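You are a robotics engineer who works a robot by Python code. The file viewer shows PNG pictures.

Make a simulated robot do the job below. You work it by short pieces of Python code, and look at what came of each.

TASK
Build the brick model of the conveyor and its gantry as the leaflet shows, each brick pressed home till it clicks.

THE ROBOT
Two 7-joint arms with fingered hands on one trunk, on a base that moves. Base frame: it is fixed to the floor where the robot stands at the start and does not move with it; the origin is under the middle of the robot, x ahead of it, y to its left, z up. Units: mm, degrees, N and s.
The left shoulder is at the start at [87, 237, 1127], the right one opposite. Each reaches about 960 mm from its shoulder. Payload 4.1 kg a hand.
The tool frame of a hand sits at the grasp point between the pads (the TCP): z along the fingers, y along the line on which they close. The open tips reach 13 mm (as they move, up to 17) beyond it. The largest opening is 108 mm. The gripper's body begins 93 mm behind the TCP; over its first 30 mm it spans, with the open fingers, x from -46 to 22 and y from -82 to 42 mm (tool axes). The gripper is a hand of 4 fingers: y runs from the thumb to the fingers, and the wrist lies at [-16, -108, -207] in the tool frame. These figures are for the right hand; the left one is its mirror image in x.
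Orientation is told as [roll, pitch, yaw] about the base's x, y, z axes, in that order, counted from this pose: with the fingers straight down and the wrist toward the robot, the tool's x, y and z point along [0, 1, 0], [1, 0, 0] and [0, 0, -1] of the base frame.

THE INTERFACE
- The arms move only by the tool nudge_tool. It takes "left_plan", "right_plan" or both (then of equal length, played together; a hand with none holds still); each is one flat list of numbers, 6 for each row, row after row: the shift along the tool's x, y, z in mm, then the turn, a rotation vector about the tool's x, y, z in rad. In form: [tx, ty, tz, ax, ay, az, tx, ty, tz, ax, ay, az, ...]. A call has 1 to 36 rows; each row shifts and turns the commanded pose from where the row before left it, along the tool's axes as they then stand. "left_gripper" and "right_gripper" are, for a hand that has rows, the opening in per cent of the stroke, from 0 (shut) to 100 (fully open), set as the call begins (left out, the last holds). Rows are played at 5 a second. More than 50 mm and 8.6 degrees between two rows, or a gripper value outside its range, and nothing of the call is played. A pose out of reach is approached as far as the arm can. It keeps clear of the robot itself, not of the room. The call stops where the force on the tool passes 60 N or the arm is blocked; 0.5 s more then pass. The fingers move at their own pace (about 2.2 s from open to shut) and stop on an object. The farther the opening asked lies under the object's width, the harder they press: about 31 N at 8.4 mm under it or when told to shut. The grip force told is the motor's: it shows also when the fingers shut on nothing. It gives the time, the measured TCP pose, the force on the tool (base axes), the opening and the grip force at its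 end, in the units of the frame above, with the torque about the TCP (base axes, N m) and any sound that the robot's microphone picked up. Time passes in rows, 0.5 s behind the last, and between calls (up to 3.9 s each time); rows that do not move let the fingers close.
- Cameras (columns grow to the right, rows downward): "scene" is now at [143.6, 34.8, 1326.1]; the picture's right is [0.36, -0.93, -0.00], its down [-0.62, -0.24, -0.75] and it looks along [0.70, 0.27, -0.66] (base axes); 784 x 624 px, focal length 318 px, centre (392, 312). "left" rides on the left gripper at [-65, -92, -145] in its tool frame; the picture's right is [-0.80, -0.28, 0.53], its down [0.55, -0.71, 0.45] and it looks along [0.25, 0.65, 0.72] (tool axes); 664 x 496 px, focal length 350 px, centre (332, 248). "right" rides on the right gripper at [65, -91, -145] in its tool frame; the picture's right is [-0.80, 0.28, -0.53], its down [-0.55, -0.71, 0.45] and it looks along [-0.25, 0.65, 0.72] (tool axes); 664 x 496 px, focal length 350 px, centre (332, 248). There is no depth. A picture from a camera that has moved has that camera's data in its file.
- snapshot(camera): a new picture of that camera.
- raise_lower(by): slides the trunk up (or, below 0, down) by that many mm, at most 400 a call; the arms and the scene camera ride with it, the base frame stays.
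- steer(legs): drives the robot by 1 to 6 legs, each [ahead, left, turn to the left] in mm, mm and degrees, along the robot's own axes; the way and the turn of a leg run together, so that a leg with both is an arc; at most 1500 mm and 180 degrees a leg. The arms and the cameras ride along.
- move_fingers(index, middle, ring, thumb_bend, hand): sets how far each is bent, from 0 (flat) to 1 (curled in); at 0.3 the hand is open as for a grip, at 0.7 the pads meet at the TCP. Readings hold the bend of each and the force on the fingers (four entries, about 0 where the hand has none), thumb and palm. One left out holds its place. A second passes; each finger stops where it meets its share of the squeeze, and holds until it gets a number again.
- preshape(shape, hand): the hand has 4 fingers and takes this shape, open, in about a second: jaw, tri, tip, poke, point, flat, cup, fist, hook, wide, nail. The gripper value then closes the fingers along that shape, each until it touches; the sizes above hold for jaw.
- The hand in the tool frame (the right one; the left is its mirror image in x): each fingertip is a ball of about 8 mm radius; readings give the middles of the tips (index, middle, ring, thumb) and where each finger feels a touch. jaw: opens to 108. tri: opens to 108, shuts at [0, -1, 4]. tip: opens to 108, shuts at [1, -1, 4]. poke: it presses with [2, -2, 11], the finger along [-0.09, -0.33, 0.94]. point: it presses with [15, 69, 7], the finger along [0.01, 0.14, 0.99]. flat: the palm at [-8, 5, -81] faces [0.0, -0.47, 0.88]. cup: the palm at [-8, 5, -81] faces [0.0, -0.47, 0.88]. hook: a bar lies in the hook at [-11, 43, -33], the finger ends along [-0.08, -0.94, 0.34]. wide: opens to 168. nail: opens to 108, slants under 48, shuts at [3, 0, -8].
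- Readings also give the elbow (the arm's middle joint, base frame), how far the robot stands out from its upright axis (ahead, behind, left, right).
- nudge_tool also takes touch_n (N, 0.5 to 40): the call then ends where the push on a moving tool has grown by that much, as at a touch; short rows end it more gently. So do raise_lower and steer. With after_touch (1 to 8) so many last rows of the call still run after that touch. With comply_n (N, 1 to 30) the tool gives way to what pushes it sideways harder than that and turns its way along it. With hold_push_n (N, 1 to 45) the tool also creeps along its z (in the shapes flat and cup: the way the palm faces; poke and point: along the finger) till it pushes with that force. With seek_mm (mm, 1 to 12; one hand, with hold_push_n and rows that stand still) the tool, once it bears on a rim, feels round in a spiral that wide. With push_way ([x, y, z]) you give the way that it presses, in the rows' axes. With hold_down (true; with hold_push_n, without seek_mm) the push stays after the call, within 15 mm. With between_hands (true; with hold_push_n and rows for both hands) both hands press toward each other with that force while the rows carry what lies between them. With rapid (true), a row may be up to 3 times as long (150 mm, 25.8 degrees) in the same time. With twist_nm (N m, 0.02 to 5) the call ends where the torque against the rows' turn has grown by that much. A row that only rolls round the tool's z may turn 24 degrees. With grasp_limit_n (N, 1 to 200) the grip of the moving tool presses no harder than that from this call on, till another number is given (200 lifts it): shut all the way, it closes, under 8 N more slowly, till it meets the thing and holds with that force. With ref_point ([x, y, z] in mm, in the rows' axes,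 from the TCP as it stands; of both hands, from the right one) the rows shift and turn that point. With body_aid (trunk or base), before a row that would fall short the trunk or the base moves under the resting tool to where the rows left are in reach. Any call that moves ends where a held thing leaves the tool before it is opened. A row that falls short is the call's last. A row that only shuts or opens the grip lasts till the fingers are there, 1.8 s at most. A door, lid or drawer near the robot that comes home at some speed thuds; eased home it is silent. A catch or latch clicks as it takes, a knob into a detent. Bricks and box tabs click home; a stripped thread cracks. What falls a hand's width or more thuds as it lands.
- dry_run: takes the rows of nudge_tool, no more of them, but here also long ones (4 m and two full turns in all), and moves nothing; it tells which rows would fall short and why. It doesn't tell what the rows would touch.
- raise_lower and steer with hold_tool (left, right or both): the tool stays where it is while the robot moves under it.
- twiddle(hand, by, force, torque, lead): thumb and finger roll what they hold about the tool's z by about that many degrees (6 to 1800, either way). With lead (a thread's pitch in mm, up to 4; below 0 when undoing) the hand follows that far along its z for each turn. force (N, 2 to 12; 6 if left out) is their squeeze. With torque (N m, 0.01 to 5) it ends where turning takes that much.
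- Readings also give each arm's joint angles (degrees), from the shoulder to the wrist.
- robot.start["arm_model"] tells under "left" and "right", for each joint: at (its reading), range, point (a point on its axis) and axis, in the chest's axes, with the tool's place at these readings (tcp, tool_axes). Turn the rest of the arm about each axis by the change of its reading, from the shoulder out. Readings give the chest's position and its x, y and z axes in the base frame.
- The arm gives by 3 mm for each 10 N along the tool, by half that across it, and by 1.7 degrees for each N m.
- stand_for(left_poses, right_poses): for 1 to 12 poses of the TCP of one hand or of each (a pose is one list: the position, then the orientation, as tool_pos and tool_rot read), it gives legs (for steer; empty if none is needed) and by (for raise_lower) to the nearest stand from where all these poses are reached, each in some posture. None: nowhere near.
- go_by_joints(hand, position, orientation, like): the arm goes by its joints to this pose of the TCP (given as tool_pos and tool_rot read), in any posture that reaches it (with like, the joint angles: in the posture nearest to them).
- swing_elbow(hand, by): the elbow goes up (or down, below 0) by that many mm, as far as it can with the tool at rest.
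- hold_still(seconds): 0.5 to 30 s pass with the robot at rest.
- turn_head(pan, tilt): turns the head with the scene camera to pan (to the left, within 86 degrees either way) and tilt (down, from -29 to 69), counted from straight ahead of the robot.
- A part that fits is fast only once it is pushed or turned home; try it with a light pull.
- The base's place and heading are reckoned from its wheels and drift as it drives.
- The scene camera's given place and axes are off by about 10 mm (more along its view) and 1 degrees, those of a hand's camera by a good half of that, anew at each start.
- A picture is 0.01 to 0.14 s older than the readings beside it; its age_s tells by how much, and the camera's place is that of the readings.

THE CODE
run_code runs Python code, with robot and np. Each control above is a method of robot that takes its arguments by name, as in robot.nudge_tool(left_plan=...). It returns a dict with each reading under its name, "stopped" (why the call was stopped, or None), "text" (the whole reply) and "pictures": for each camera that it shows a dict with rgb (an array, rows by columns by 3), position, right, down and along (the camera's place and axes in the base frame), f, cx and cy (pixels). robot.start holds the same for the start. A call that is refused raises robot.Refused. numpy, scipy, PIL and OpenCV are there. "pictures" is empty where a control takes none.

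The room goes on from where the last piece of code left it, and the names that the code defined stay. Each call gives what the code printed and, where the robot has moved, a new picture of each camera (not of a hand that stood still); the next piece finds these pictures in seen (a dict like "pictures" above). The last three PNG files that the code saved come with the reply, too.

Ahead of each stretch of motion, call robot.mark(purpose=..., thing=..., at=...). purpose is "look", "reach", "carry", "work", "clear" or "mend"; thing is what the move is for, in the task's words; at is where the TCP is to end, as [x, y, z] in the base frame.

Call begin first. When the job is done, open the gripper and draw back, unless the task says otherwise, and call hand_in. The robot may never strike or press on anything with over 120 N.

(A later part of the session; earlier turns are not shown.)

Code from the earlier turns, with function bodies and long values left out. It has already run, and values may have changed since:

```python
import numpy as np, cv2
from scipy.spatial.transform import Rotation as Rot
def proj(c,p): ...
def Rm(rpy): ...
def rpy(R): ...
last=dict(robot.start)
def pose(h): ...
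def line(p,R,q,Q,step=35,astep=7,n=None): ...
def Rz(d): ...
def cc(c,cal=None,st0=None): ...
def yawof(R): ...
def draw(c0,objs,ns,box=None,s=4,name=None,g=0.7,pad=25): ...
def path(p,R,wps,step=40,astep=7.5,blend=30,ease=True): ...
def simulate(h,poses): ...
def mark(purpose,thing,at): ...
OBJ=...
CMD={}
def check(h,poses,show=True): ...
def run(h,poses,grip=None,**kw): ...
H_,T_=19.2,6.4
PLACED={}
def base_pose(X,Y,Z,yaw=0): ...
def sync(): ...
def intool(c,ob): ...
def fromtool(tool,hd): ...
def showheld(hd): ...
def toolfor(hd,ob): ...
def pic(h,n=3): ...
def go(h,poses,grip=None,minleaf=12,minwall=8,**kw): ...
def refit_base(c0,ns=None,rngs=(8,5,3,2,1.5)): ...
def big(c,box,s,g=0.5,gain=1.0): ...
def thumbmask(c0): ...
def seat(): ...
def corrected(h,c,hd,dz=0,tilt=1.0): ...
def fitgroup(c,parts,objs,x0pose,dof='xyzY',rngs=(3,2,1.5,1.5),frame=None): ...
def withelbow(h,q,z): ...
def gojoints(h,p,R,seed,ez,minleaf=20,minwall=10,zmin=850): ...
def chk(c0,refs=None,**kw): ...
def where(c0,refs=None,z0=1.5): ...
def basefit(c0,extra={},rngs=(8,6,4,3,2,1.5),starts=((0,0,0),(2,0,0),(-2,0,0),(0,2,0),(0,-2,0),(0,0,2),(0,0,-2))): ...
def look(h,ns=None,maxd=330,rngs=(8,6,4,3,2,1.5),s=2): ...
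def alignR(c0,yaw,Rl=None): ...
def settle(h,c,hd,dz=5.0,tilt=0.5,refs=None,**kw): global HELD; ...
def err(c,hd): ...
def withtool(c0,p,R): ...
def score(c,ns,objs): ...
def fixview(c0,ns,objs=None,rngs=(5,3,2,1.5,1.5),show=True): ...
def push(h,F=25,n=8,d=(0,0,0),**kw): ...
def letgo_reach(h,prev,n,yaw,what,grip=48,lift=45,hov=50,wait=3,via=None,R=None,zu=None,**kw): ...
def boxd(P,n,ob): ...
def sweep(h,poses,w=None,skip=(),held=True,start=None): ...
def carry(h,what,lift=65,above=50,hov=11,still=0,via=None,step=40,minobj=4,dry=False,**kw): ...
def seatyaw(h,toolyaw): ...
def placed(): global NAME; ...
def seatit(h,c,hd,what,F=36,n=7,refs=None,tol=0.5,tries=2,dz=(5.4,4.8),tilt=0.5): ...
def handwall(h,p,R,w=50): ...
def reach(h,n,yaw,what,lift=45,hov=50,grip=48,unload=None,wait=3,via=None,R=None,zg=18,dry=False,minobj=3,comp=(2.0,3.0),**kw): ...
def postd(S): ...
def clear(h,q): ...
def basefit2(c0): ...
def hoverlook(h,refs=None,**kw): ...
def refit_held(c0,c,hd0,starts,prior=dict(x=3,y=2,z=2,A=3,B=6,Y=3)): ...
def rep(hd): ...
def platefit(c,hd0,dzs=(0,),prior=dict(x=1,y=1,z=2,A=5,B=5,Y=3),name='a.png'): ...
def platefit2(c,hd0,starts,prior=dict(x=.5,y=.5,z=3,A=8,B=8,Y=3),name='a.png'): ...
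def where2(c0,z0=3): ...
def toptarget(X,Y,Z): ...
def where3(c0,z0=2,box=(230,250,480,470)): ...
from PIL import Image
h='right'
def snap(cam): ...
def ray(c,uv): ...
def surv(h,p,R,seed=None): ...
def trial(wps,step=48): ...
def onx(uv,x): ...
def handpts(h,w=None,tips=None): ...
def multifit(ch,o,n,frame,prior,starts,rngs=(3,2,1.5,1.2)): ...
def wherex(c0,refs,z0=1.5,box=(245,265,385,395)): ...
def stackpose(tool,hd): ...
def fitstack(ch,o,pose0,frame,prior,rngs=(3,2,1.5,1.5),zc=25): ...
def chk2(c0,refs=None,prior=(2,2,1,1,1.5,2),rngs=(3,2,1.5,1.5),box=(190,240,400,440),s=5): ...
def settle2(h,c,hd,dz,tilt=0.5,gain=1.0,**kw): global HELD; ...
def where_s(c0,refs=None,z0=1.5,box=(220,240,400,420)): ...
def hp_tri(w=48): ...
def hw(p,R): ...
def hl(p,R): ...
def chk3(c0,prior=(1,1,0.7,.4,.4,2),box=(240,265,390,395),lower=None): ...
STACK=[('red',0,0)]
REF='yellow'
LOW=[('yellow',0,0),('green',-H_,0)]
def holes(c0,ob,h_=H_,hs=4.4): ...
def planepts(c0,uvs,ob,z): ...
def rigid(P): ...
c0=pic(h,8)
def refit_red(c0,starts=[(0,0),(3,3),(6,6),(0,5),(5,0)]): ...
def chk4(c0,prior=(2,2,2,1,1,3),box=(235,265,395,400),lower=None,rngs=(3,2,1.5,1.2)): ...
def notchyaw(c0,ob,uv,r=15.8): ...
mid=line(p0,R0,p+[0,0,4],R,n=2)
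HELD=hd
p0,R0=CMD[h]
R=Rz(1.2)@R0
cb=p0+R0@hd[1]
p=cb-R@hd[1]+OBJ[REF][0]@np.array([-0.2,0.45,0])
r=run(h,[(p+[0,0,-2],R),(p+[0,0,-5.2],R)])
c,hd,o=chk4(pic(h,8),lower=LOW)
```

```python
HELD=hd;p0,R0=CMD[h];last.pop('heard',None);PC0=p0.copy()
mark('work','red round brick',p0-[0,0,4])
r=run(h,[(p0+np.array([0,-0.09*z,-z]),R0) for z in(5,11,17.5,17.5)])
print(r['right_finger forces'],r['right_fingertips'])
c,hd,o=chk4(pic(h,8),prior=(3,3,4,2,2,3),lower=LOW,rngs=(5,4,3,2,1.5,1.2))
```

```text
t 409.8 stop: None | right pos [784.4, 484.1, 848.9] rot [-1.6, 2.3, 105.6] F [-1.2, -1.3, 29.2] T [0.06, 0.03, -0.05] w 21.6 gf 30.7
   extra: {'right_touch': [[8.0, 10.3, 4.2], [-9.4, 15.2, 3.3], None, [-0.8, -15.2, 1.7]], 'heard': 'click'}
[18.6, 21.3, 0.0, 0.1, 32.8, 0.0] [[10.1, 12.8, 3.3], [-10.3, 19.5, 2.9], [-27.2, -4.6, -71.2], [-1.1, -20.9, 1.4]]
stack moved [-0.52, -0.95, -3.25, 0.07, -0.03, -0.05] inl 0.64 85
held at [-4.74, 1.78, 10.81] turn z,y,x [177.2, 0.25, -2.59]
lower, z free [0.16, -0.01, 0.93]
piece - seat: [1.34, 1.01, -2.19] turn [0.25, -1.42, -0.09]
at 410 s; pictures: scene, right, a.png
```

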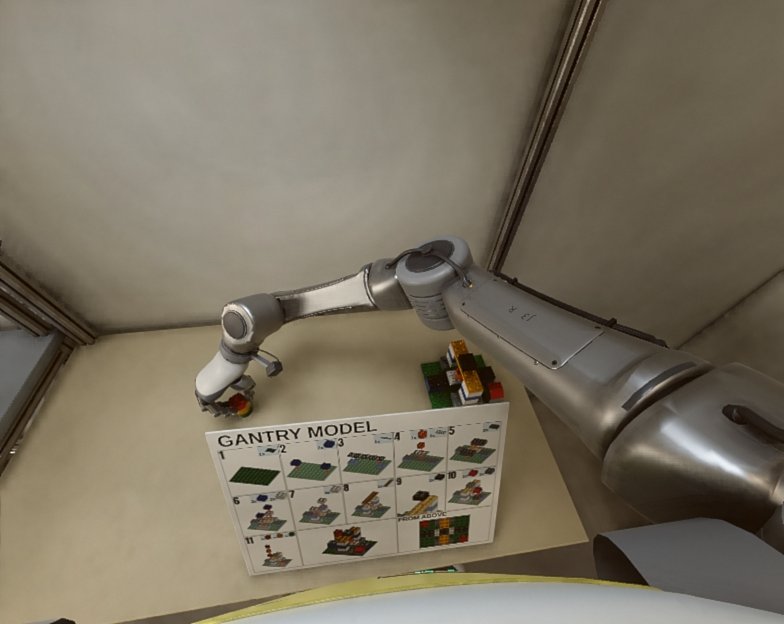

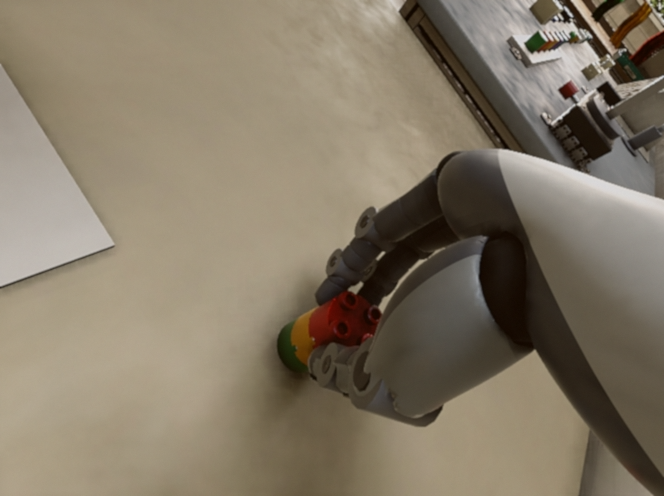

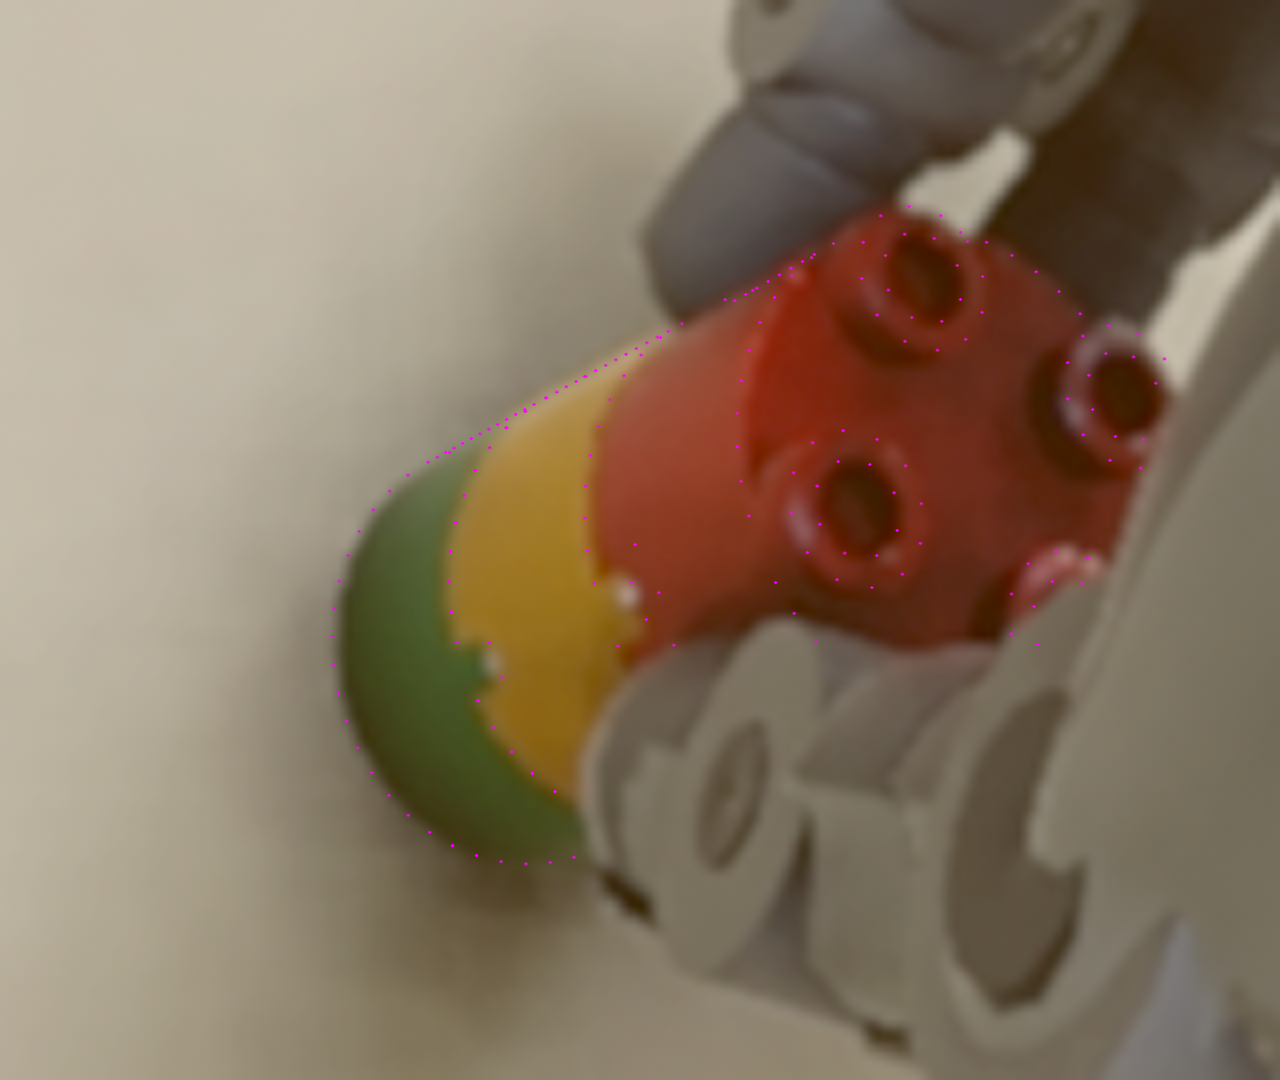

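```python
c0=pic(h,8);ch=dict(c0);ch['mask']=thumbmask(c0);print('tool',c0['tool'][0],'meas',c0['meas'][0])
g0=(OBJ['green'][0],OBJ['green'][1].copy());del OBJ['green'],OBJ['yellow'];NAME='green';STACK=[('green',0,0),('yellow',H_,0),('red',2*H_,0)]
o=dict(OBJ);g=fitstack(ch,o,g0,np.eye(3),(3,3,5,2,2,3),zc=0);print('free',g[1],np.degrees(g[0][:2,2]),yawof(g[0]));showheld(intool(c0,g))
o=dict(OBJ);g1=fitstack(ch,o,g0,np.eye(3),(3,3,0.01,.01,.01,3),zc=0);print('on table',g1[1],yawof(g1[0]));HELD=intool(c0,g1);showheld(HELD)
def touchcircle(tc):
    P=np.array([t[:2] for t in tc if t is not None]);A=2*(P[1:]-P[0]);b=(P[1:]**2).sum(1)-(P[0]**2).sum();cxy=np.linalg.solve(A,b);return cxy.round(2),np.linalg.norm(P[0]-cxy).round(2)
print(touchcircle(last['right_touch']),'fit at tips',(HELD[1]+HELD[0][:,2]*(HELD[1][2]-3)).round(2))
HELD=(HELD[0],HELD[1]+[0.3,0.6,2.2]);REF='base';TGT=(48,64,0,seatyaw(h,168));print(TGT)
pp,Rp=toolfor(HELD,seat());p0,R0=CMD[h];print(pp,rpy(Rp))
q0=np.r_[PC0[:2],pose(h)[0][2]+3];left=OBJ['base'][0]@np.array([0,1.,0])
wps=[(q0+[0,0,38],R0),(pp+left*70+[0,0,42],Rp),(pp+left*8+[0,0,30],Rp),(pp+left*3+[0,0,15],Rp)]
poses=[(q0,R0)]+path(q0,R0,wps,step=38,blend=25)
for x,(p,R) in zip(simulate(h,poses),poses):print(p.round(),rpy(R).round(),x[0],'leaf %.0f(%d) wall %.0f'%x[1:4],'elbow',x[5].round(),x[6].round())
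sweep(h,poses,start=(q0,R0));check(h,poses);sweep(h,[(pp-[0,0,4],Rp)],start=(pp-[0,0,3],Rp),held=False,skip=('base',),w=46)
```

```text
tool [782.9 483.9 849.6] meas [784.4 484.1 848.9]
stack moved [0.61, 0.82, -1.03, -0.23, 0.08, 0.39] inl 0.74 190
free [786.9 486.1 800.7] [0.1 0.2] 18.894401695185156
held at [-3.0, 2.9, 48.94] turn z,y,x [176.7, 1.8, -2.07]
stack moved [0.43, 0.36, -0.0, 0.0, -0.0, 0.52] inl 0.72 190
on table [786.7 485.6 801.8] 19.021578522984303
held at [-2.73, 2.47, 47.91] turn z,y,x [176.58, 1.66, -2.28]
(array([-4.2,  0.2]), np.float64(15.82)) fit at tips [-4.   0.7  3. ]
(48, 64, 0, 90)
[761.2  50.1 858.2] [ -1.7   2.3 168.5]
[785. 483. 852.] [ -2.   3. 106.] True leaf 93(4) wall 125 elbow [ 696.  107. 1187.] [ 74.  -0. -98.  55. -61.  41. 113.]
[785. 483. 870.] [ -2.   3. 106.] True leaf 100(19) wall 124 elbow [ 702.  103. 1201.] [ 76.   1. -98.  58. -61.  41. 115.]
[784. 465. 890.] [ -2.   3. 109.] True leaf 104(19) wall 116 elbow [ 708.   84. 1214.] [ 77.   4. -97.  62. -60.  43. 114.]
[783. 428. 891.] [ -2.   3. 115.] True leaf 119(4) wall 105 elbow [ 708.   55. 1213.] [ 76.   8. -95.  65. -60.  47. 106.]
[781. 391. 892.] [ -2.   2. 121.] True leaf 120(4) wall 94 elbow [ 706.   28. 1212.] [ 75.  12. -95.  67. -59.  52.  98.]
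[780. 354. 894.] [ -2.   2. 128.] True leaf 115(21) wall 83 elbow [ 703.    4. 1214.] [ 74.  16. -94.  69. -58.  56.  91.]
[778. 317. 895.] [ -2.   2. 134.] True leaf 117(21) wall 73 elbow [ 699.  -19. 1217.] [ 74.  19. -94.  70. -58.  61.  83.]
[777. 281. 896.] [ -2.   2. 141.] True leaf 130(21) wall 64 elbow [ 694.  -40. 1221.] [ 73.  23. -94.  71. -58.  65.  76.]
[776. 244. 897.] [ -2.   2. 147.] True leaf 139(4) wall 56 elbow [ 690.  -59. 1226.] [ 73.  26. -94.  72. -59.  70.  69.]
[774. 207. 898.] [ -2.   2. 153.] True leaf 148(3) wall 48 elbow [ 684.  -77. 1232.] [ 73.  29. -95.  73. -59.  74.  62.]
[773. 170. 899.] [ -2.   2. 160.] True leaf 154(21) wall 42 elbow [ 678.  -94. 1239.] [ 73.  31. -96.  73. -60.  77.  54.]
[771. 133. 900.] [ -2.   2. 166.] True leaf 144(21) wall 36 elbow [ 672. -111. 1247.] [ 74.  34. -97.  74. -62.  81.  47.]
[768.  97. 896.] [ -2.   2. 169.] True leaf 140(21) wall 35 elbow [ 661. -131. 1250.] [ 73.  38. -97.  75. -63.  82.  43.]
[763.  61. 888.] [ -2.   2. 169.] True leaf 142(21) wall 36 elbow [ 648. -152. 1251.] [ 72.  41. -98.  75. -64.  82.  39.]
[762.  53. 873.] [ -2.   2. 169.] True leaf 140(21) wall 37 elbow [ 645. -153. 1243.] [ 70.  41. -98.  74. -65.  81.  38.]
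   sweep: 999 None | 999 None | 999 None | 999 None | 999 None | 999 None | 999 None | 201 blue3 | 164 blue3 | 127 kplate | 92 kplate | 61 kplate | 29 kplate | 16 kplate | 11 base
rows 15 ik True leaf 93 (row 0, part 4) wall 35 end elbow [ 645. -153. 1243.] q [ 70.  41. -98.  74. -65.  81.  38.] | short: None
   sweep: 3 kplate
at 410 s; pictures: scene
```

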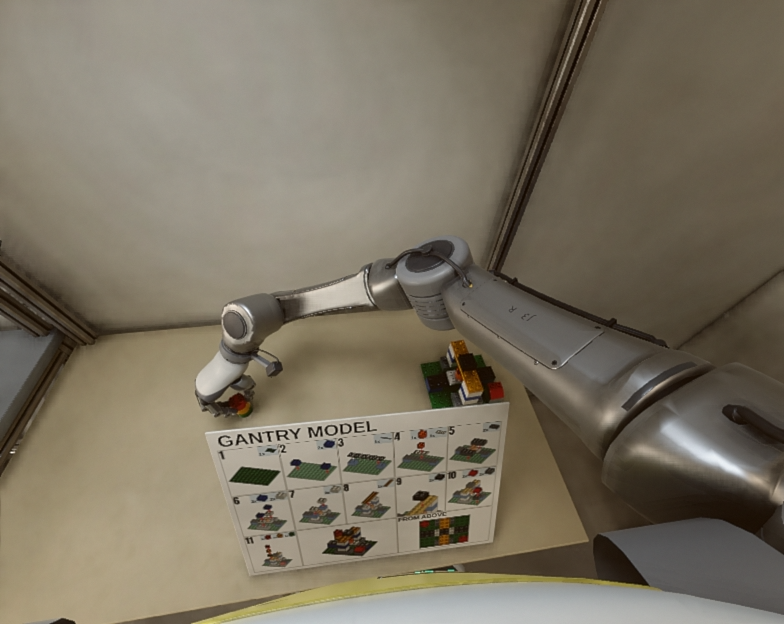

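```python
mark('carry','stack of green, yellow and red round bricks',pp)
go(h,poses,minleaf=40,minwall=20)
BIAS=np.array([-0.3,0.55,1.25])
def chk5(c0,prior=(3,3,3,2,2,3),rngs=(4,3,2,1.5,1.2),box=(190,235,400,430)):
    refs=['base']+list(PLACED);o=dict(OBJ);hb=(HELD[0],HELD[1]+BIAS);o.update(stackpose(c0['tool'],hb))
    c=fixview(c0,refs,objs=o);o.update(stackpose(c['tool'],hb));ch=dict(c);ch['mask']=thumbmask(c0)
    g=fitstack(ch,o,fromtool(c['tool'],hb),c['tool'][1],prior,rngs,zc=45);hd=intool(c,g);hd=(hd[0],hd[1]-BIAS);showheld(hd);g=fromtool(c['tool'],hd)
    print('   touch circle',touchcircle(last['right_touch']),'fit at tips',(hd[1]+hd[0][:,2]*(hd[1][2]-3)).round(2))
    Rt,tt=seat();Rb=OBJ[REF][0];print('piece - seat:',(Rb.T@(g[1]-tt)).round(2).tolist(),'turn',(Rb.T@np.degrees(Rot.from_matrix(g[0]@Rt.T).as_rotvec())).round(2).tolist())
    draw(ch,o,[x[0] for x in STACK]+list(refs),box=box,s=6,name='a.png',g=0.6);return c,hd
c0=pic(h,8);basefit(c0,extra=stackpose(c0['tool'],HELD),starts=((0,0,0),(3,0,0),(-3,0,0),(0,3,0),(0,-3,0),(3,3,0),(-3,-3,0),(0,0,2),(0,0,-2)));refit_base(c0,rngs=(3,2,1.5,1.5))
c,hd=chk5(c0,rngs=(6,5,4,3,2,1.5,1.2));print(last['right_finger forces'],last['right_fingertips'])
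```

```text
rows 15 ik True leaf 93 (row 0, part 4) wall 35 end elbow [ 645. -153. 1243.] q [ 70.  41. -98.  74. -65.  81.  38.] | short: None
t 413.3 stop: None | right pos [759.8, 52.2, 872.7] rot [-1.5, 2.4, 168.3] F [-0.2, 0.7, -0.6] T [0.0, 0.06, -0.02] w 20.6 gf 21.5
   extra: {'right_touch': [[7.7, 12.5, 3.2], [-9.0, 15.5, 4.1], None, [-1.7, -15.1, 2.6]]}
   real clear [137.  21.  40.] elbow [639.8, -158.1, 1245.0] q [70.4, 42.0, -97.9, 75.7, -65.3, 80.7, 39.3]
basefit inl 0.73 [1.54, 0.36, 0.31]
base moved [0.22, 0.78, 0.0] turn 0.03 now [706.2  -1.5 801.8] -7.65
view [np.float64(0.56), np.float64(0.56), np.float64(0.56), np.float64(0.56), np.float64(0.56)] [759.43, 51.46, 873.2] [-1.55, 2.42, 168.27] - meas [-0.37, -0.74, 0.5] - cmd [-2.14, -1.6, 0.02]
stack moved [-0.02, -0.26, -0.63, 1.11, 1.0, -0.82] inl 0.73 193
held at [-1.65, 1.92, 49.48] turn z,y,x [175.79, 2.68, -1.14]
   touch circle (array([-3. ,  0.8]), np.float64(15.91)) fit at tips [-3.8  1.   3.1]
piece - seat: [-1.9, -1.5, 15.67] turn [-1.22, -1.2, 0.14]
[12.2, 15.5, 0.0, 0.0, 19.1, 0.1] [[9.9, 14.2, 4.3], [-9.5, 20.5, 3.6], [-27.2, -4.6, -71.2], [-1.0, -19.6, 2.8]]
at 414 s; pictures: scene, right, a.png
```

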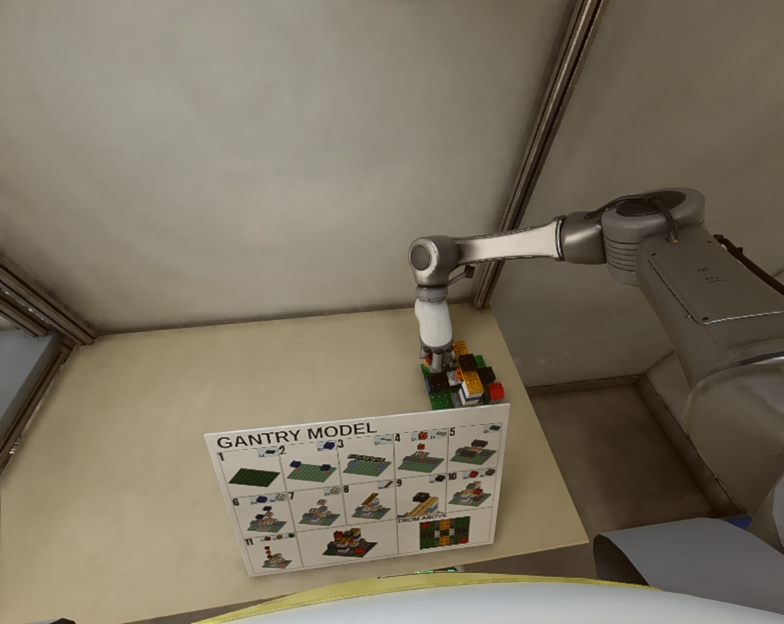

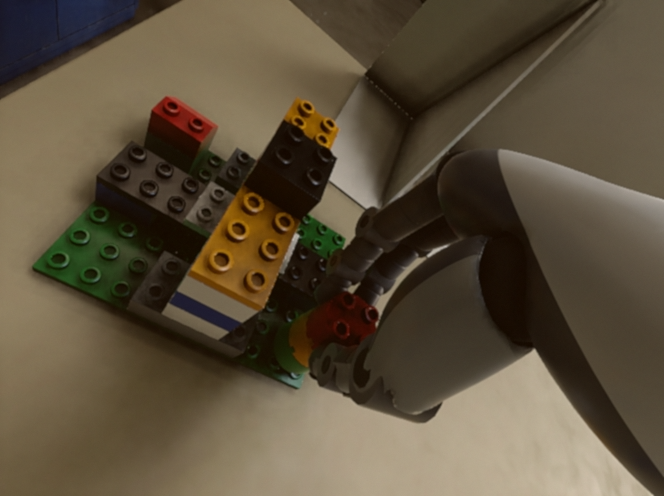

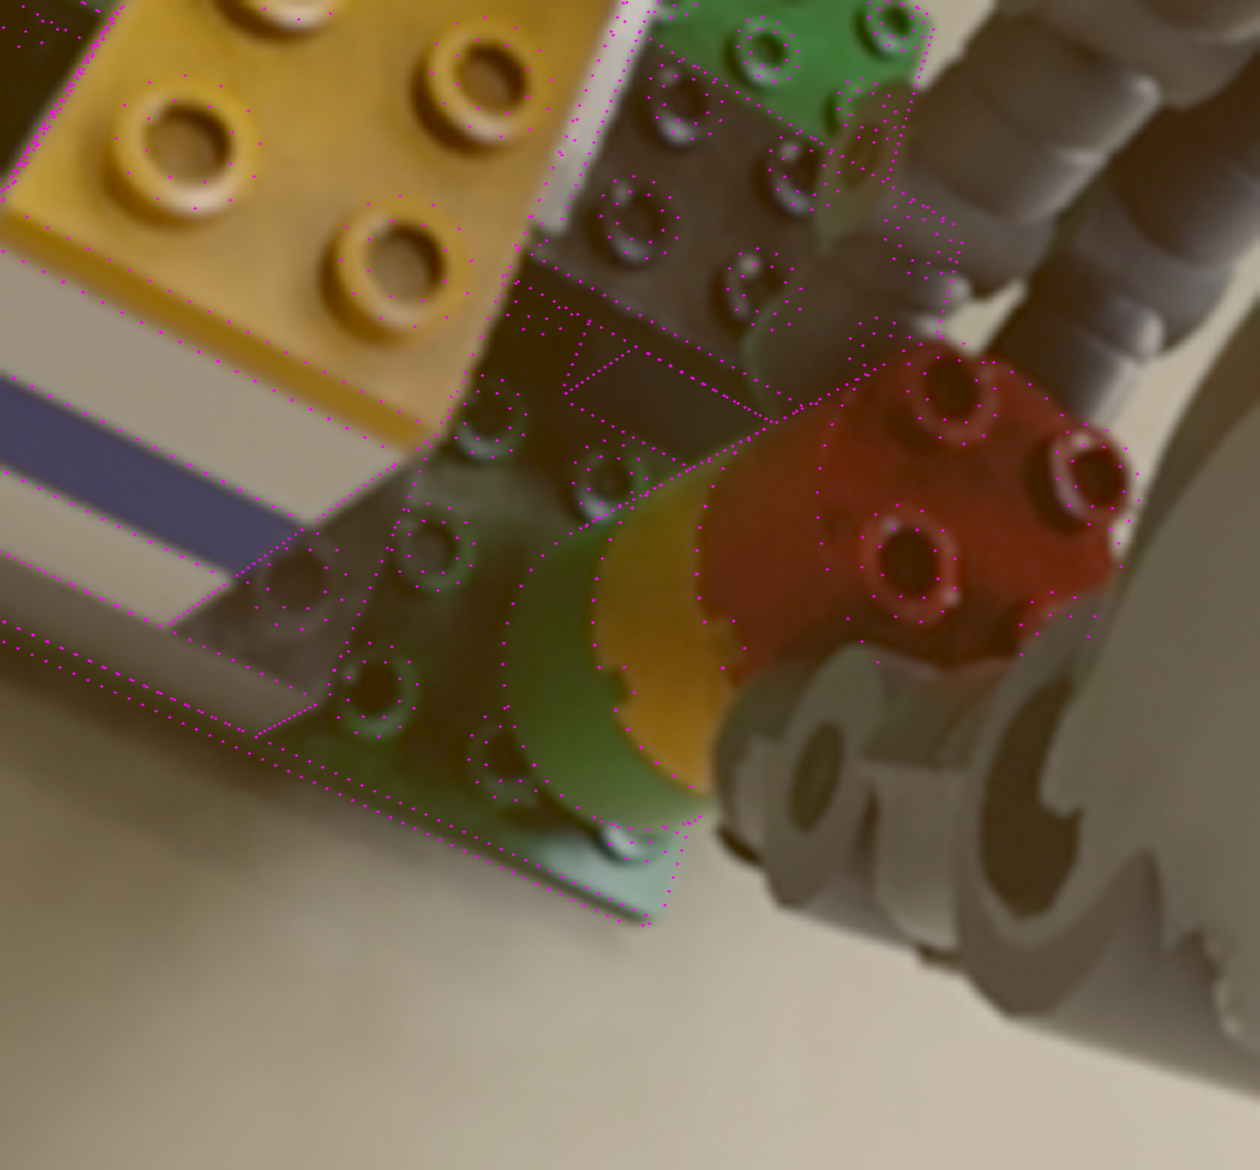

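```python
HELD=hd;p,R=corrected(h,c,hd,5.8,tilt=0.8)
mark('work','stack of green, yellow and red round bricks',p)
r=run(h,[(p,R)])
c,hd=chk5(pic(h,8),prior=(2,2,1,1,1,2));print(last['right_finger forces'],last['right_fingertips'])
```

```text
t 414.2 stop: None | right pos [761.8, 53.5, 863.8] rot [-2.3, 1.2, 168.3] F [0.0, 0.1, -0.3] T [0.0, -0.04, -0.01] w 21.2 gf 21.4
   extra: {'right_touch': [[7.8, 12.2, 3.1], [-8.5, 16.4, 3.9], None, [-1.9, -15.1, 2.3]]}
view [np.float64(0.54), np.float64(0.54), np.float64(0.54), np.float64(0.54), np.float64(0.54)] [761.95, 52.68, 864.02] [-2.56, 1.03, 168.22] - meas [0.15, -0.82, 0.22] - cmd [-2.4, -0.67, 0.78]
stack moved [-0.11, 0.15, -0.06, -0.07, 0.01, 0.07] inl 0.67 177
held at [-1.76, 2.13, 49.42] turn z,y,x [175.85, 2.69, -1.22]
   touch circle (array([-3.8,  0.9]), np.float64(16.16)) fit at tips [-3.9  1.1  3.1]
piece - seat: [-0.91, 1.12, 6.63] turn [-0.12, 0.19, 0.07]
[12.7, 16.1, 0.1, 0.0, 19.8, 0.1] [[9.8, 12.7, 3.7], [-9.5, 20.5, 3.6], [-27.2, -4.6, -71.2], [-1.0, -19.6, 2.8]]
at 414 s; pictures: scene, right, a.png
```

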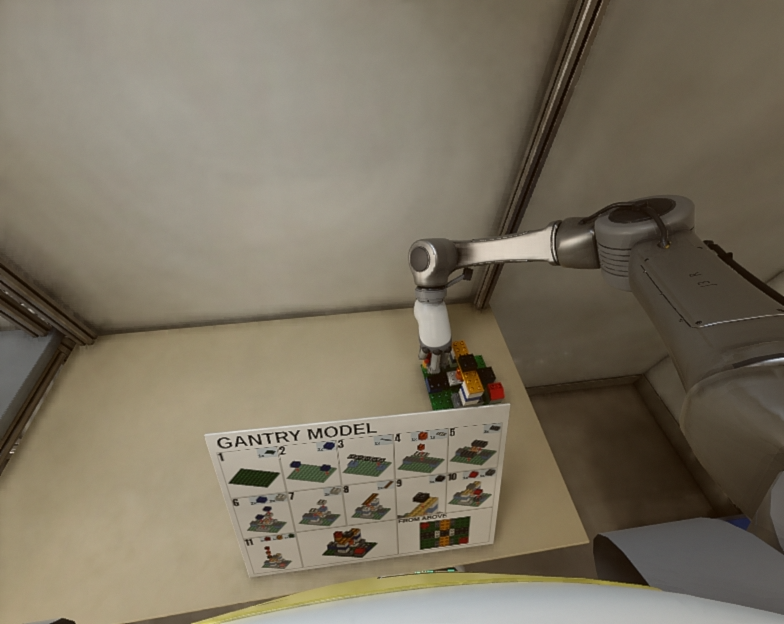

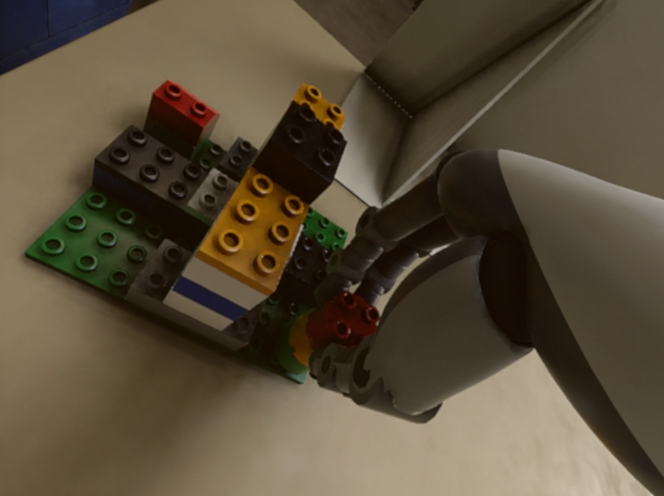

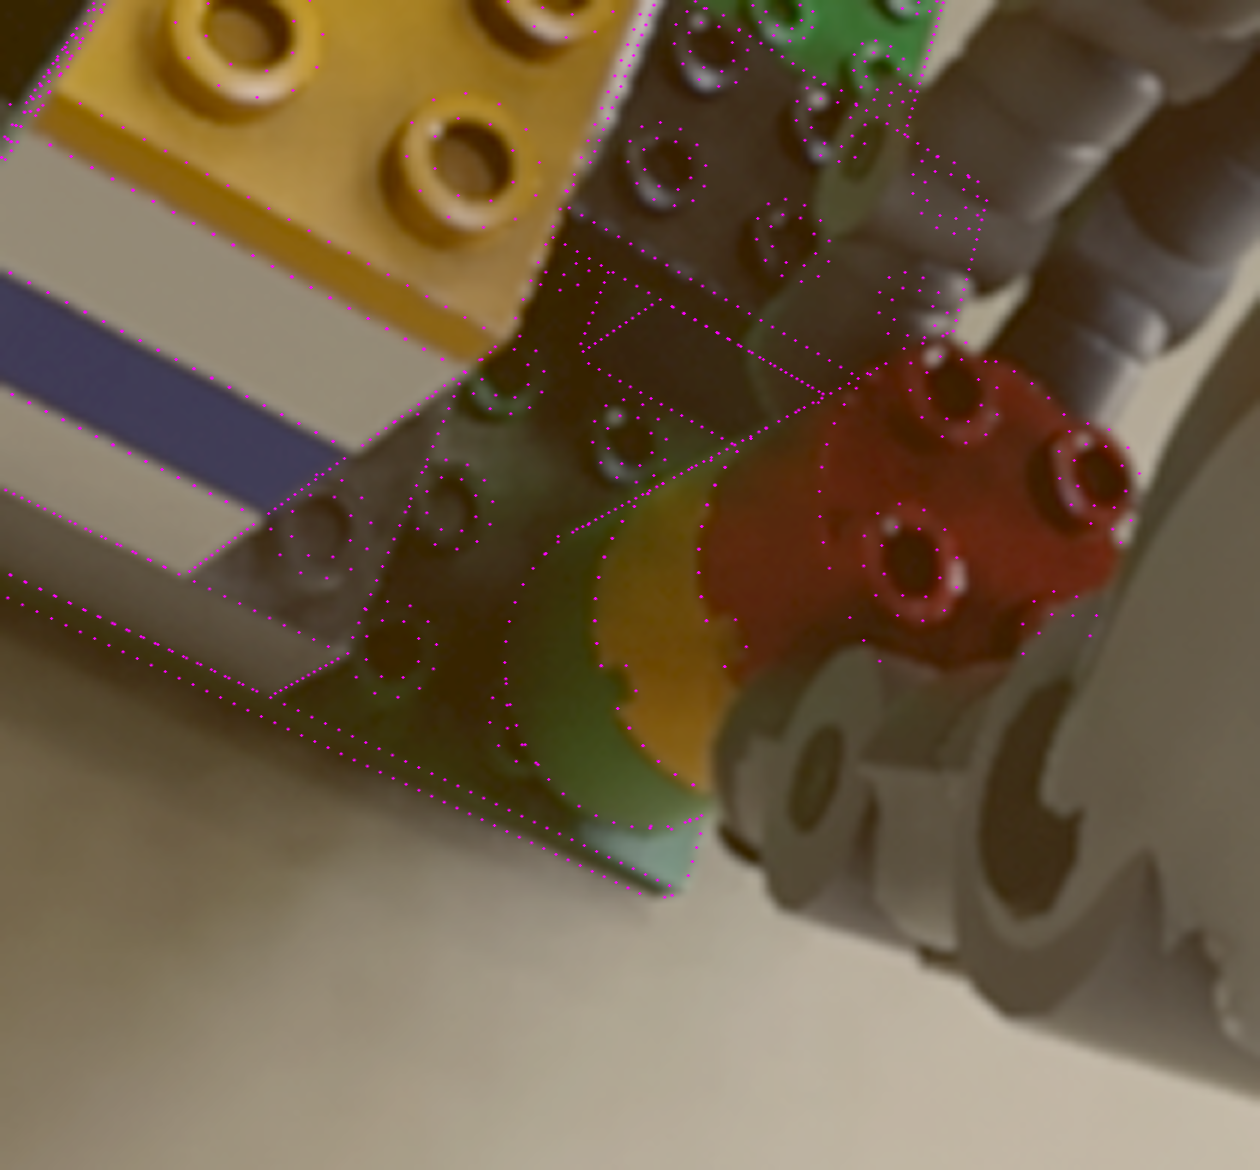

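```python
HELD=hd;p,R=corrected(h,c,hd,0.8,tilt=0);p0,R0=CMD[h]
r=run(h,[(np.r_[p[:2],p0[2]-1],R),(np.r_[p[:2],p0[2]-2.5],R),(p,R)])
c,hd=chk5(pic(h,8),prior=(2,2,1,1,1,2));print(last['right_finger forces'],last['right_fingertips'])
```

```text
t 415.2 stop: None | right pos [763.7, 51.5, 860.0] rot [-2.3, 1.2, 168.2] F [0.4, -0.1, 6.5] T [-0.01, 0.08, 0.02] w 21.5 gf 30.8
   extra: {'right_touch': [[7.9, 12.6, 3.2], [-7.5, 16.3, 3.5], None, [-2.2, -14.6, 3.5]]}
view [np.float64(0.52), np.float64(0.52), np.float64(0.52), np.float64(0.52), np.float64(0.2)] [762.95, 51.88, 860.74] [-2.55, 1.17, 167.97] - meas [-0.75, 0.38, 0.74] - cmd [-2.15, -0.24, 3.32]
stack moved [0.2, 0.19, -0.06, -0.5, 0.04, -1.26] inl 0.71 171
held at [-1.5, 2.66, 49.35] turn z,y,x [174.59, 2.76, -1.66]
   touch circle (array([-3. ,  1.2]), np.float64(15.79)) fit at tips [-3.7  1.3  3.1]
piece - seat: [-0.23, 0.22, 3.4] turn [-0.17, 0.51, 1.1]
[15.0, 20.2, 0.0, 0.0, 24.9, 0.0] [[9.8, 12.7, 3.7], [-10.3, 19.4, 2.6], [-27.2, -4.6, -71.2], [-1.0, -19.6, 2.8]]
at 415 s; pictures: scene, right, a.png
```

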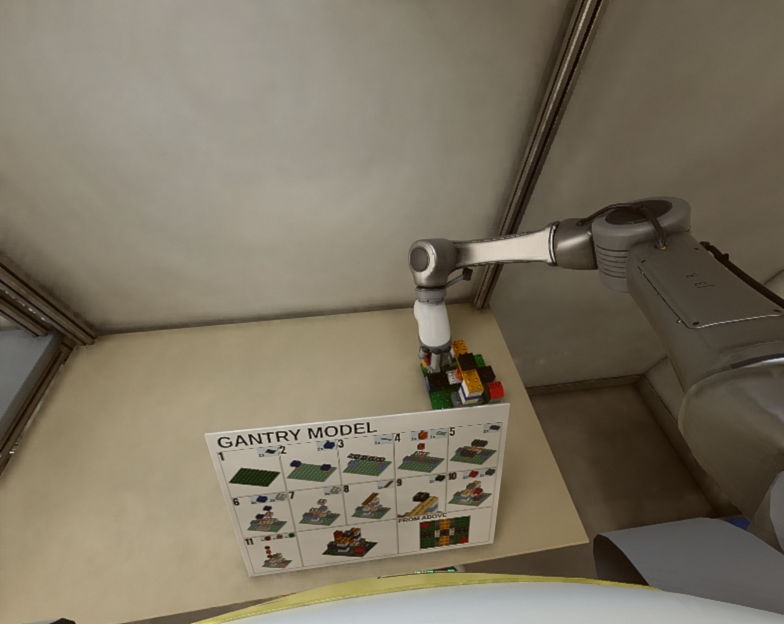

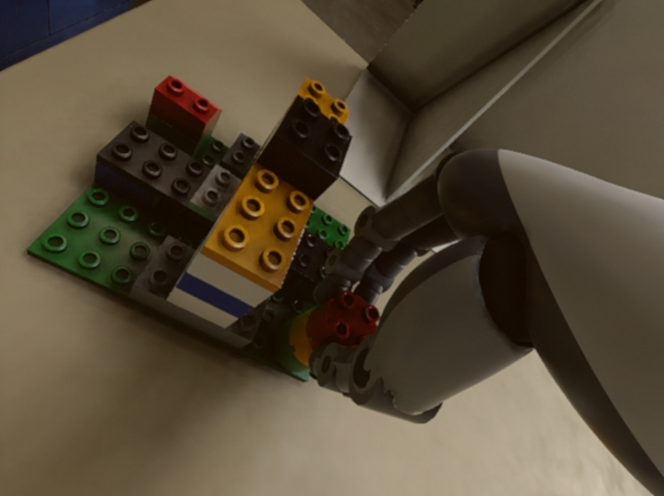

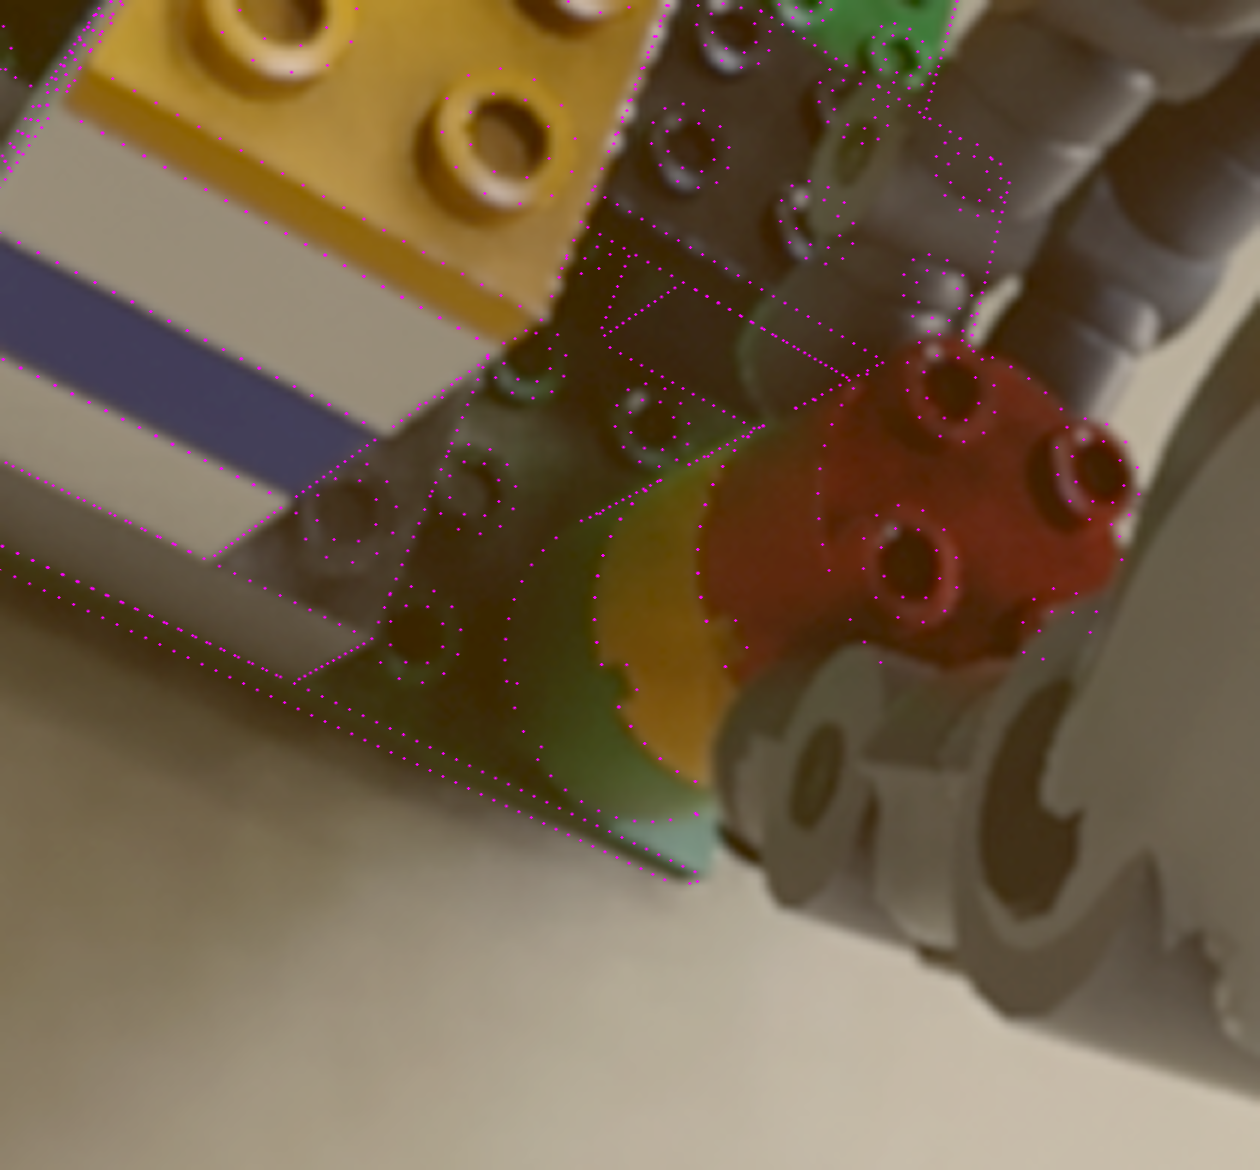

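```python
HELD=hd;p0,R0=CMD[h];last.pop('heard',None);PC0=p0.copy()
r=run(h,[(p0+np.array([0,-0.06*z,-z]),R0) for z in(5,11,17.5,17.5)])
print(r['right_finger forces'],r['right_fingertips'])
c,hd=chk5(pic(h,8),prior=(3,3,4,2,2,3),rngs=(5,4,3,2,1.5,1.2))
```

```text
t 416.6 stop: None | right pos [764.5, 51.1, 853.4] rot [-2.5, 1.1, 168.0] F [-3.0, -4.6, 36.5] T [0.07, 0.17, -0.16] w 21.4 gf 31.1
   extra: {'right_touch': [[8.8, 11.4, 3.5], [-9.1, 17.7, 2.8], None, [-1.9, -13.6, 2.1]], 'heard': 'click'}
[20.6, 25.3, 0.0, 0.0, 33.0, 0.0] [[11.0, 12.7, 2.5], [-9.5, 20.9, 2.9], [-27.2, -4.6, -71.2], [-0.6, -18.7, 1.6]]
view [np.float64(0.54), np.float64(0.54), np.float64(0.54)] [763.57, 51.13, 854.82] [-2.73, 1.12, 167.91] - meas [-0.93, 0.03, 1.42] - cmd [-1.53, 0.06, 14.9]
stack moved [-0.42, 0.62, -3.33, 0.06, -0.08, 0.95] inl 0.69 146
held at [-2.0, 3.27, 46.02] turn z,y,x [175.54, 2.65, -1.64]
   touch circle (array([-4.5,  2.3]), np.float64(16.09)) fit at tips [-4.   2.   3.1]
piece - seat: [-0.19, 0.11, 0.82] turn [0.11, 0.51, 0.09]
at 417 s; pictures: scene, right, a.png
```

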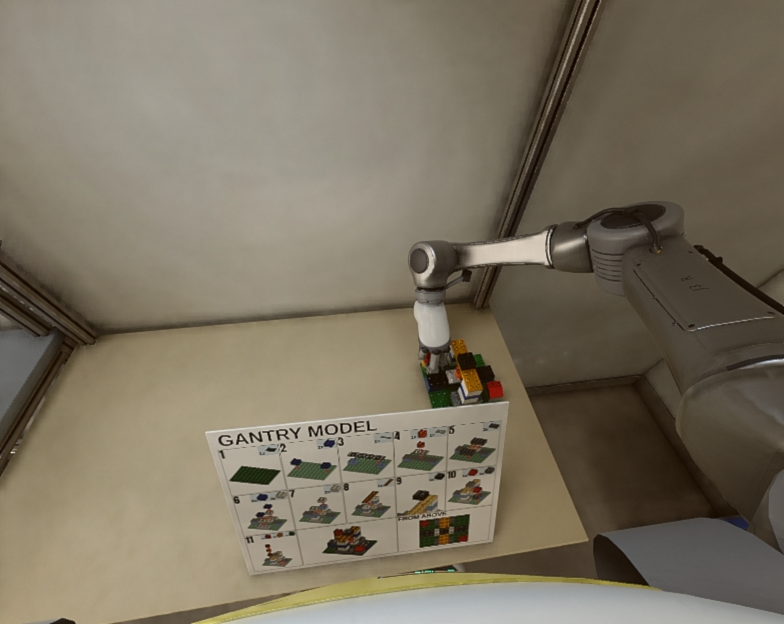

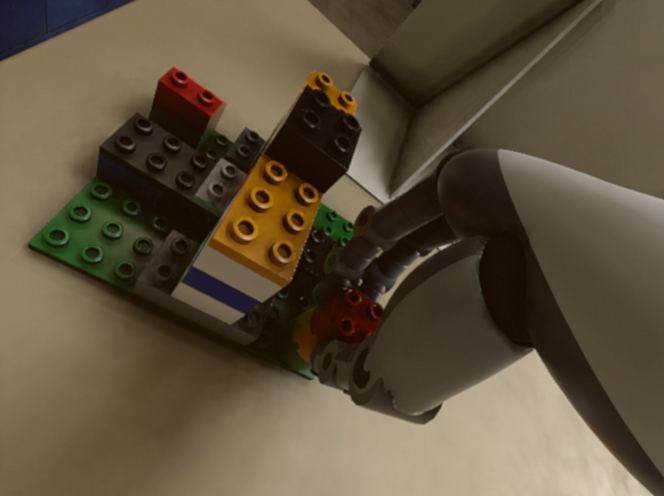

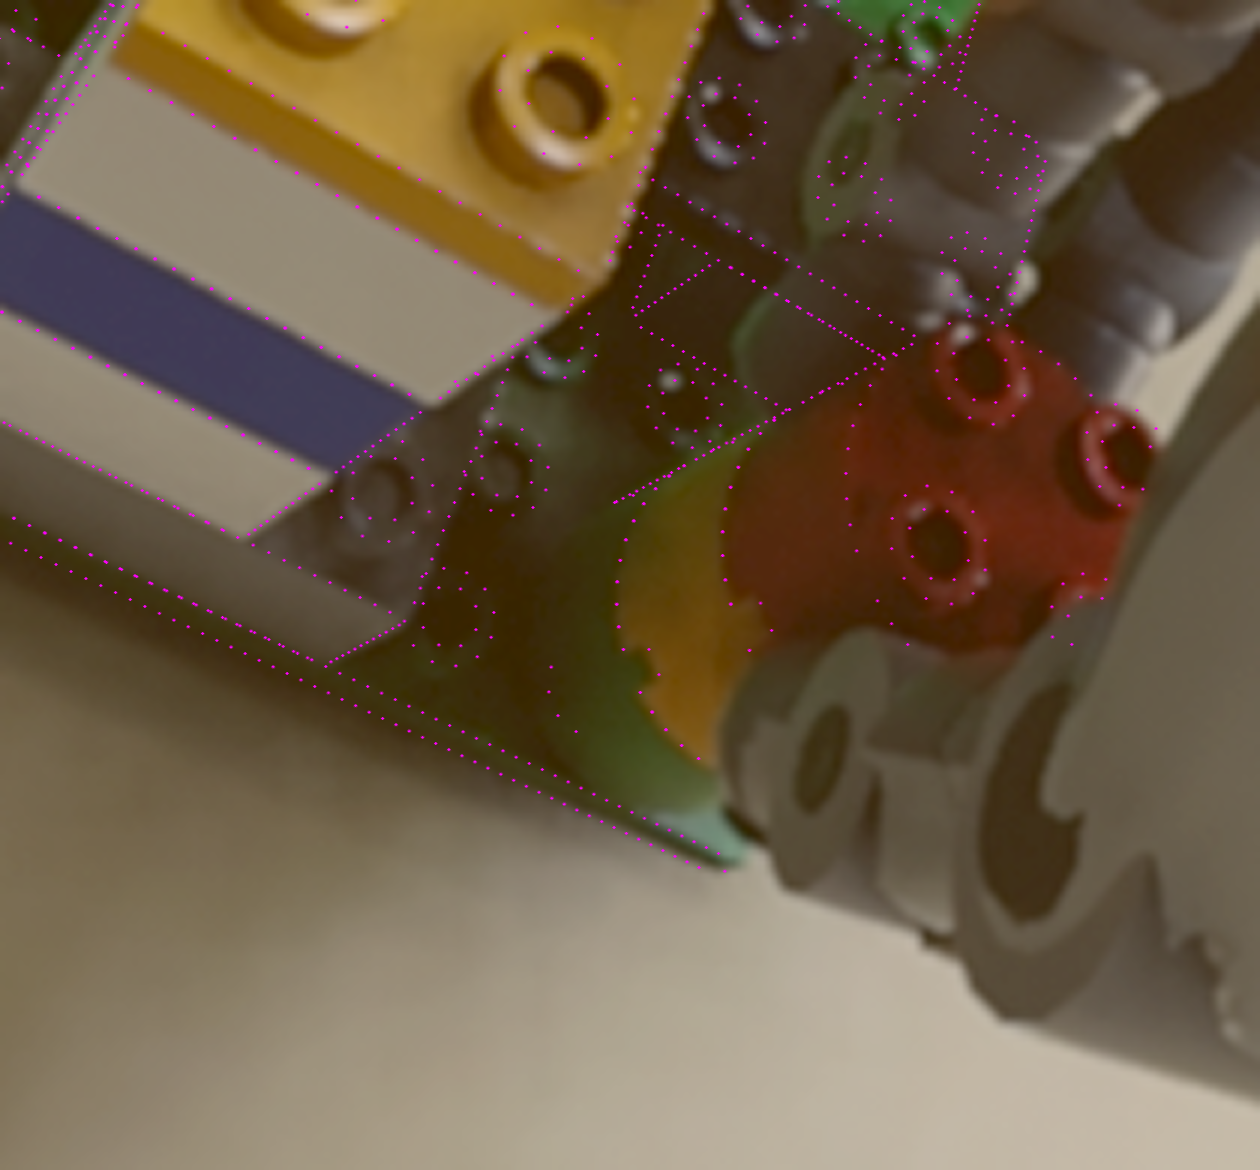

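```python
for n,dz,_ in STACK:PLACED[n]=(48,64,dz,90)
sync();NAME=None
p0,R0=CMD[h];pm=pose(h)[0];q0=np.r_[PC0[:2],pm[2]+3]
best=[]
for dx,dy,z,yw in[(-10,60,985,160),(0,40,1000,165),(-20,20,1010,160),(-30,60,1000,170),(-40,0,1020,150),(-40,40,1020,165)]:
    p=np.r_[q0[:2]+[dx,dy],z];R=Rm([0,0,yw]);C=cc(withtool(c,p,R));U=np.array([proj(C,base_pose(X,Y,Z)[1]) for X in(-64,64) for Y in(-80,80) for Z in(0,60)])
    print(dx,dy,z,yw,U.min(0).round(),U.max(0).round(),proj(C,base_pose(48,64,30)[1]).round(),end=' ');check(h,path(q0,R0,[(q0+[0,0,50],R0),(p,R)]))
```

```text
-10 60 985 160 [-140.  157.] [239. 411.] [164. 379.] rows 5 ik True leaf 136 (row 4, part 21) wall 31 end elbow [ 655. -148. 1296.] q [ 78.  42. -94.  83. -57.  84.  56.] | short: None
0 40 1000 165 [-45. 163.] [265. 399.] [192. 367.] rows 5 ik True leaf 145 (row 0, part 21) wall 27 end elbow [ 655. -149. 1308.] q [ 80.  43. -94.  81. -57.  89.  50.] | short: None
-20 20 1010 160 [-31. 206.] [269. 430.] [208. 402.] rows 5 ik True leaf 130 (row 4, part 21) wall 31 end elbow [ 633. -179. 1316.] q [ 79.  49. -93.  86. -56.  87.  54.] | short: None
-30 60 1000 170 [-111.  170.] [247. 429.] [152. 395.] rows 6 ik True leaf 113 (row 5, part 21) wall 32 end elbow [ 657. -146. 1309.] q [ 80.  43. -94.  87. -59.  88.  52.] | short: None
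-40 0 1020 150 [ -4. 261.] [271. 461.] [232. 430.] rows 6 ik True leaf 115 (row 5, part 21) wall 32 end elbow [ 601. -213. 1324.] q [ 78.  56. -93.  92. -54.  82.  61.] | short: None
-40 40 1020 165 [-83. 214.] [250. 453.] [171. 424.] rows 6 ik True leaf 105 (row 5, part 21) wall 32 end elbow [ 639. -172. 1323.] q [ 80.  48. -93.  91. -57.  87.  55.] | short: None
at 417 s; pictures: scene
```

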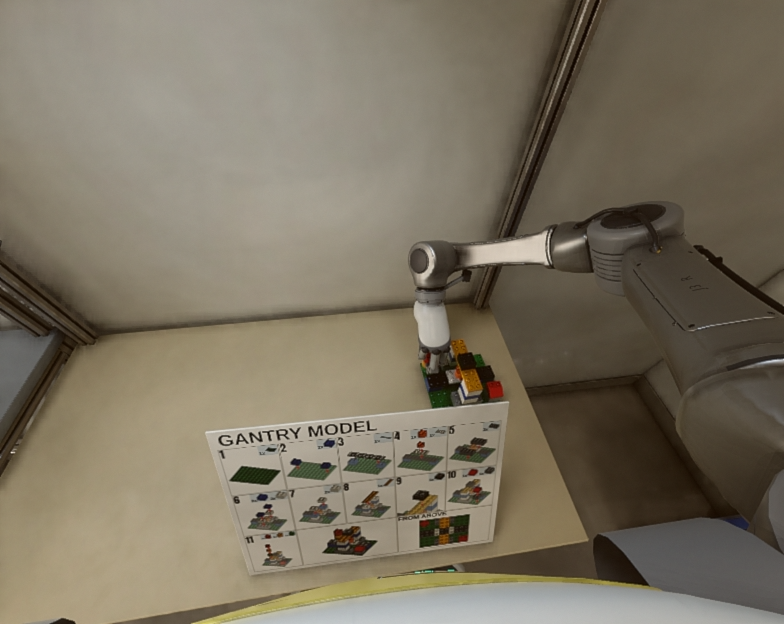

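```python
p=np.r_[q0[:2]+[-25,-8],1030];R=Rm([0,0,152])
poses=[(q0,R0)]*3+path(q0,R0,[(q0+[0,0,85],R0),(p,R)],step=34,blend=25)
sweep(h,poses,w=50,start=(q0,R0));sweep(h,poses[3:],w=106,start=(q0,R0))
mark('clear','finished brick model',p)
go(h,poses,grip=100,minleaf=40,minwall=20)
c0=pic(h,10);basefit(c0);refit_base(c0,rngs=(3,2,1.5,1.5));cv_=fixview(c0,['base']+list(PLACED))
Image.fromarray(big(c0,(0,200,320,496),4,0.6,1.1)).save('a.png')
draw(cv_,OBJ,['base']+list(PLACED),box=(0,200,320,496),s=4,name='b.png',g=0.6)
cs=pic('scene',12);Image.fromarray(big(cs,(400,320,530,420),10,0.7,1.1)).save('c.png')
```

```text
sweep: 5 kplate | 5 kplate | 5 kplate | 6 red | 7 red | 29 red | 34 black | 52 black | 76 black | 99 black
   sweep: 8 kplate | 26 black | 31 black | 36 black | 54 black | 79 black | 103 black
rows 10 ik True leaf 131 (row 9, part 21) wall 29 end elbow [ 607. -208. 1330.] q [ 79.  55. -93.  89. -54.  85.  58.] | short: None
t 419.8 stop: None | right pos [740.0, 44.0, 1031.5] rot [0.2, -0.1, 151.9] F [0.4, 0.1, 0.2] T [-0.02, -0.01, -0.02] w 103.0 gf 0.2
   real clear [127.  21.  47.] elbow [604.5, -216.6, 1334.3] q [79.5, 55.8, -92.8, 91.5, -53.7, 84.3, 59.3]
basefit inl 0.71 [4.28, 1.06, 1.23]
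base moved [0.5, 0.18, 0.0] turn -0.00 now [711.   -0.2 801.8] -6.42
view [np.float64(0.53), np.float64(0.53), np.float64(0.53), np.float64(0.53), np.float64(0.53)] [739.88, 44.58, 1032.37] [0.04, -0.08, 151.96] - meas [-0.12, 0.58, 0.87] - cmd [-0.22, 0.46, 2.37]
at 420 s; pictures: scene, right, a.png, b.png, c.png
```

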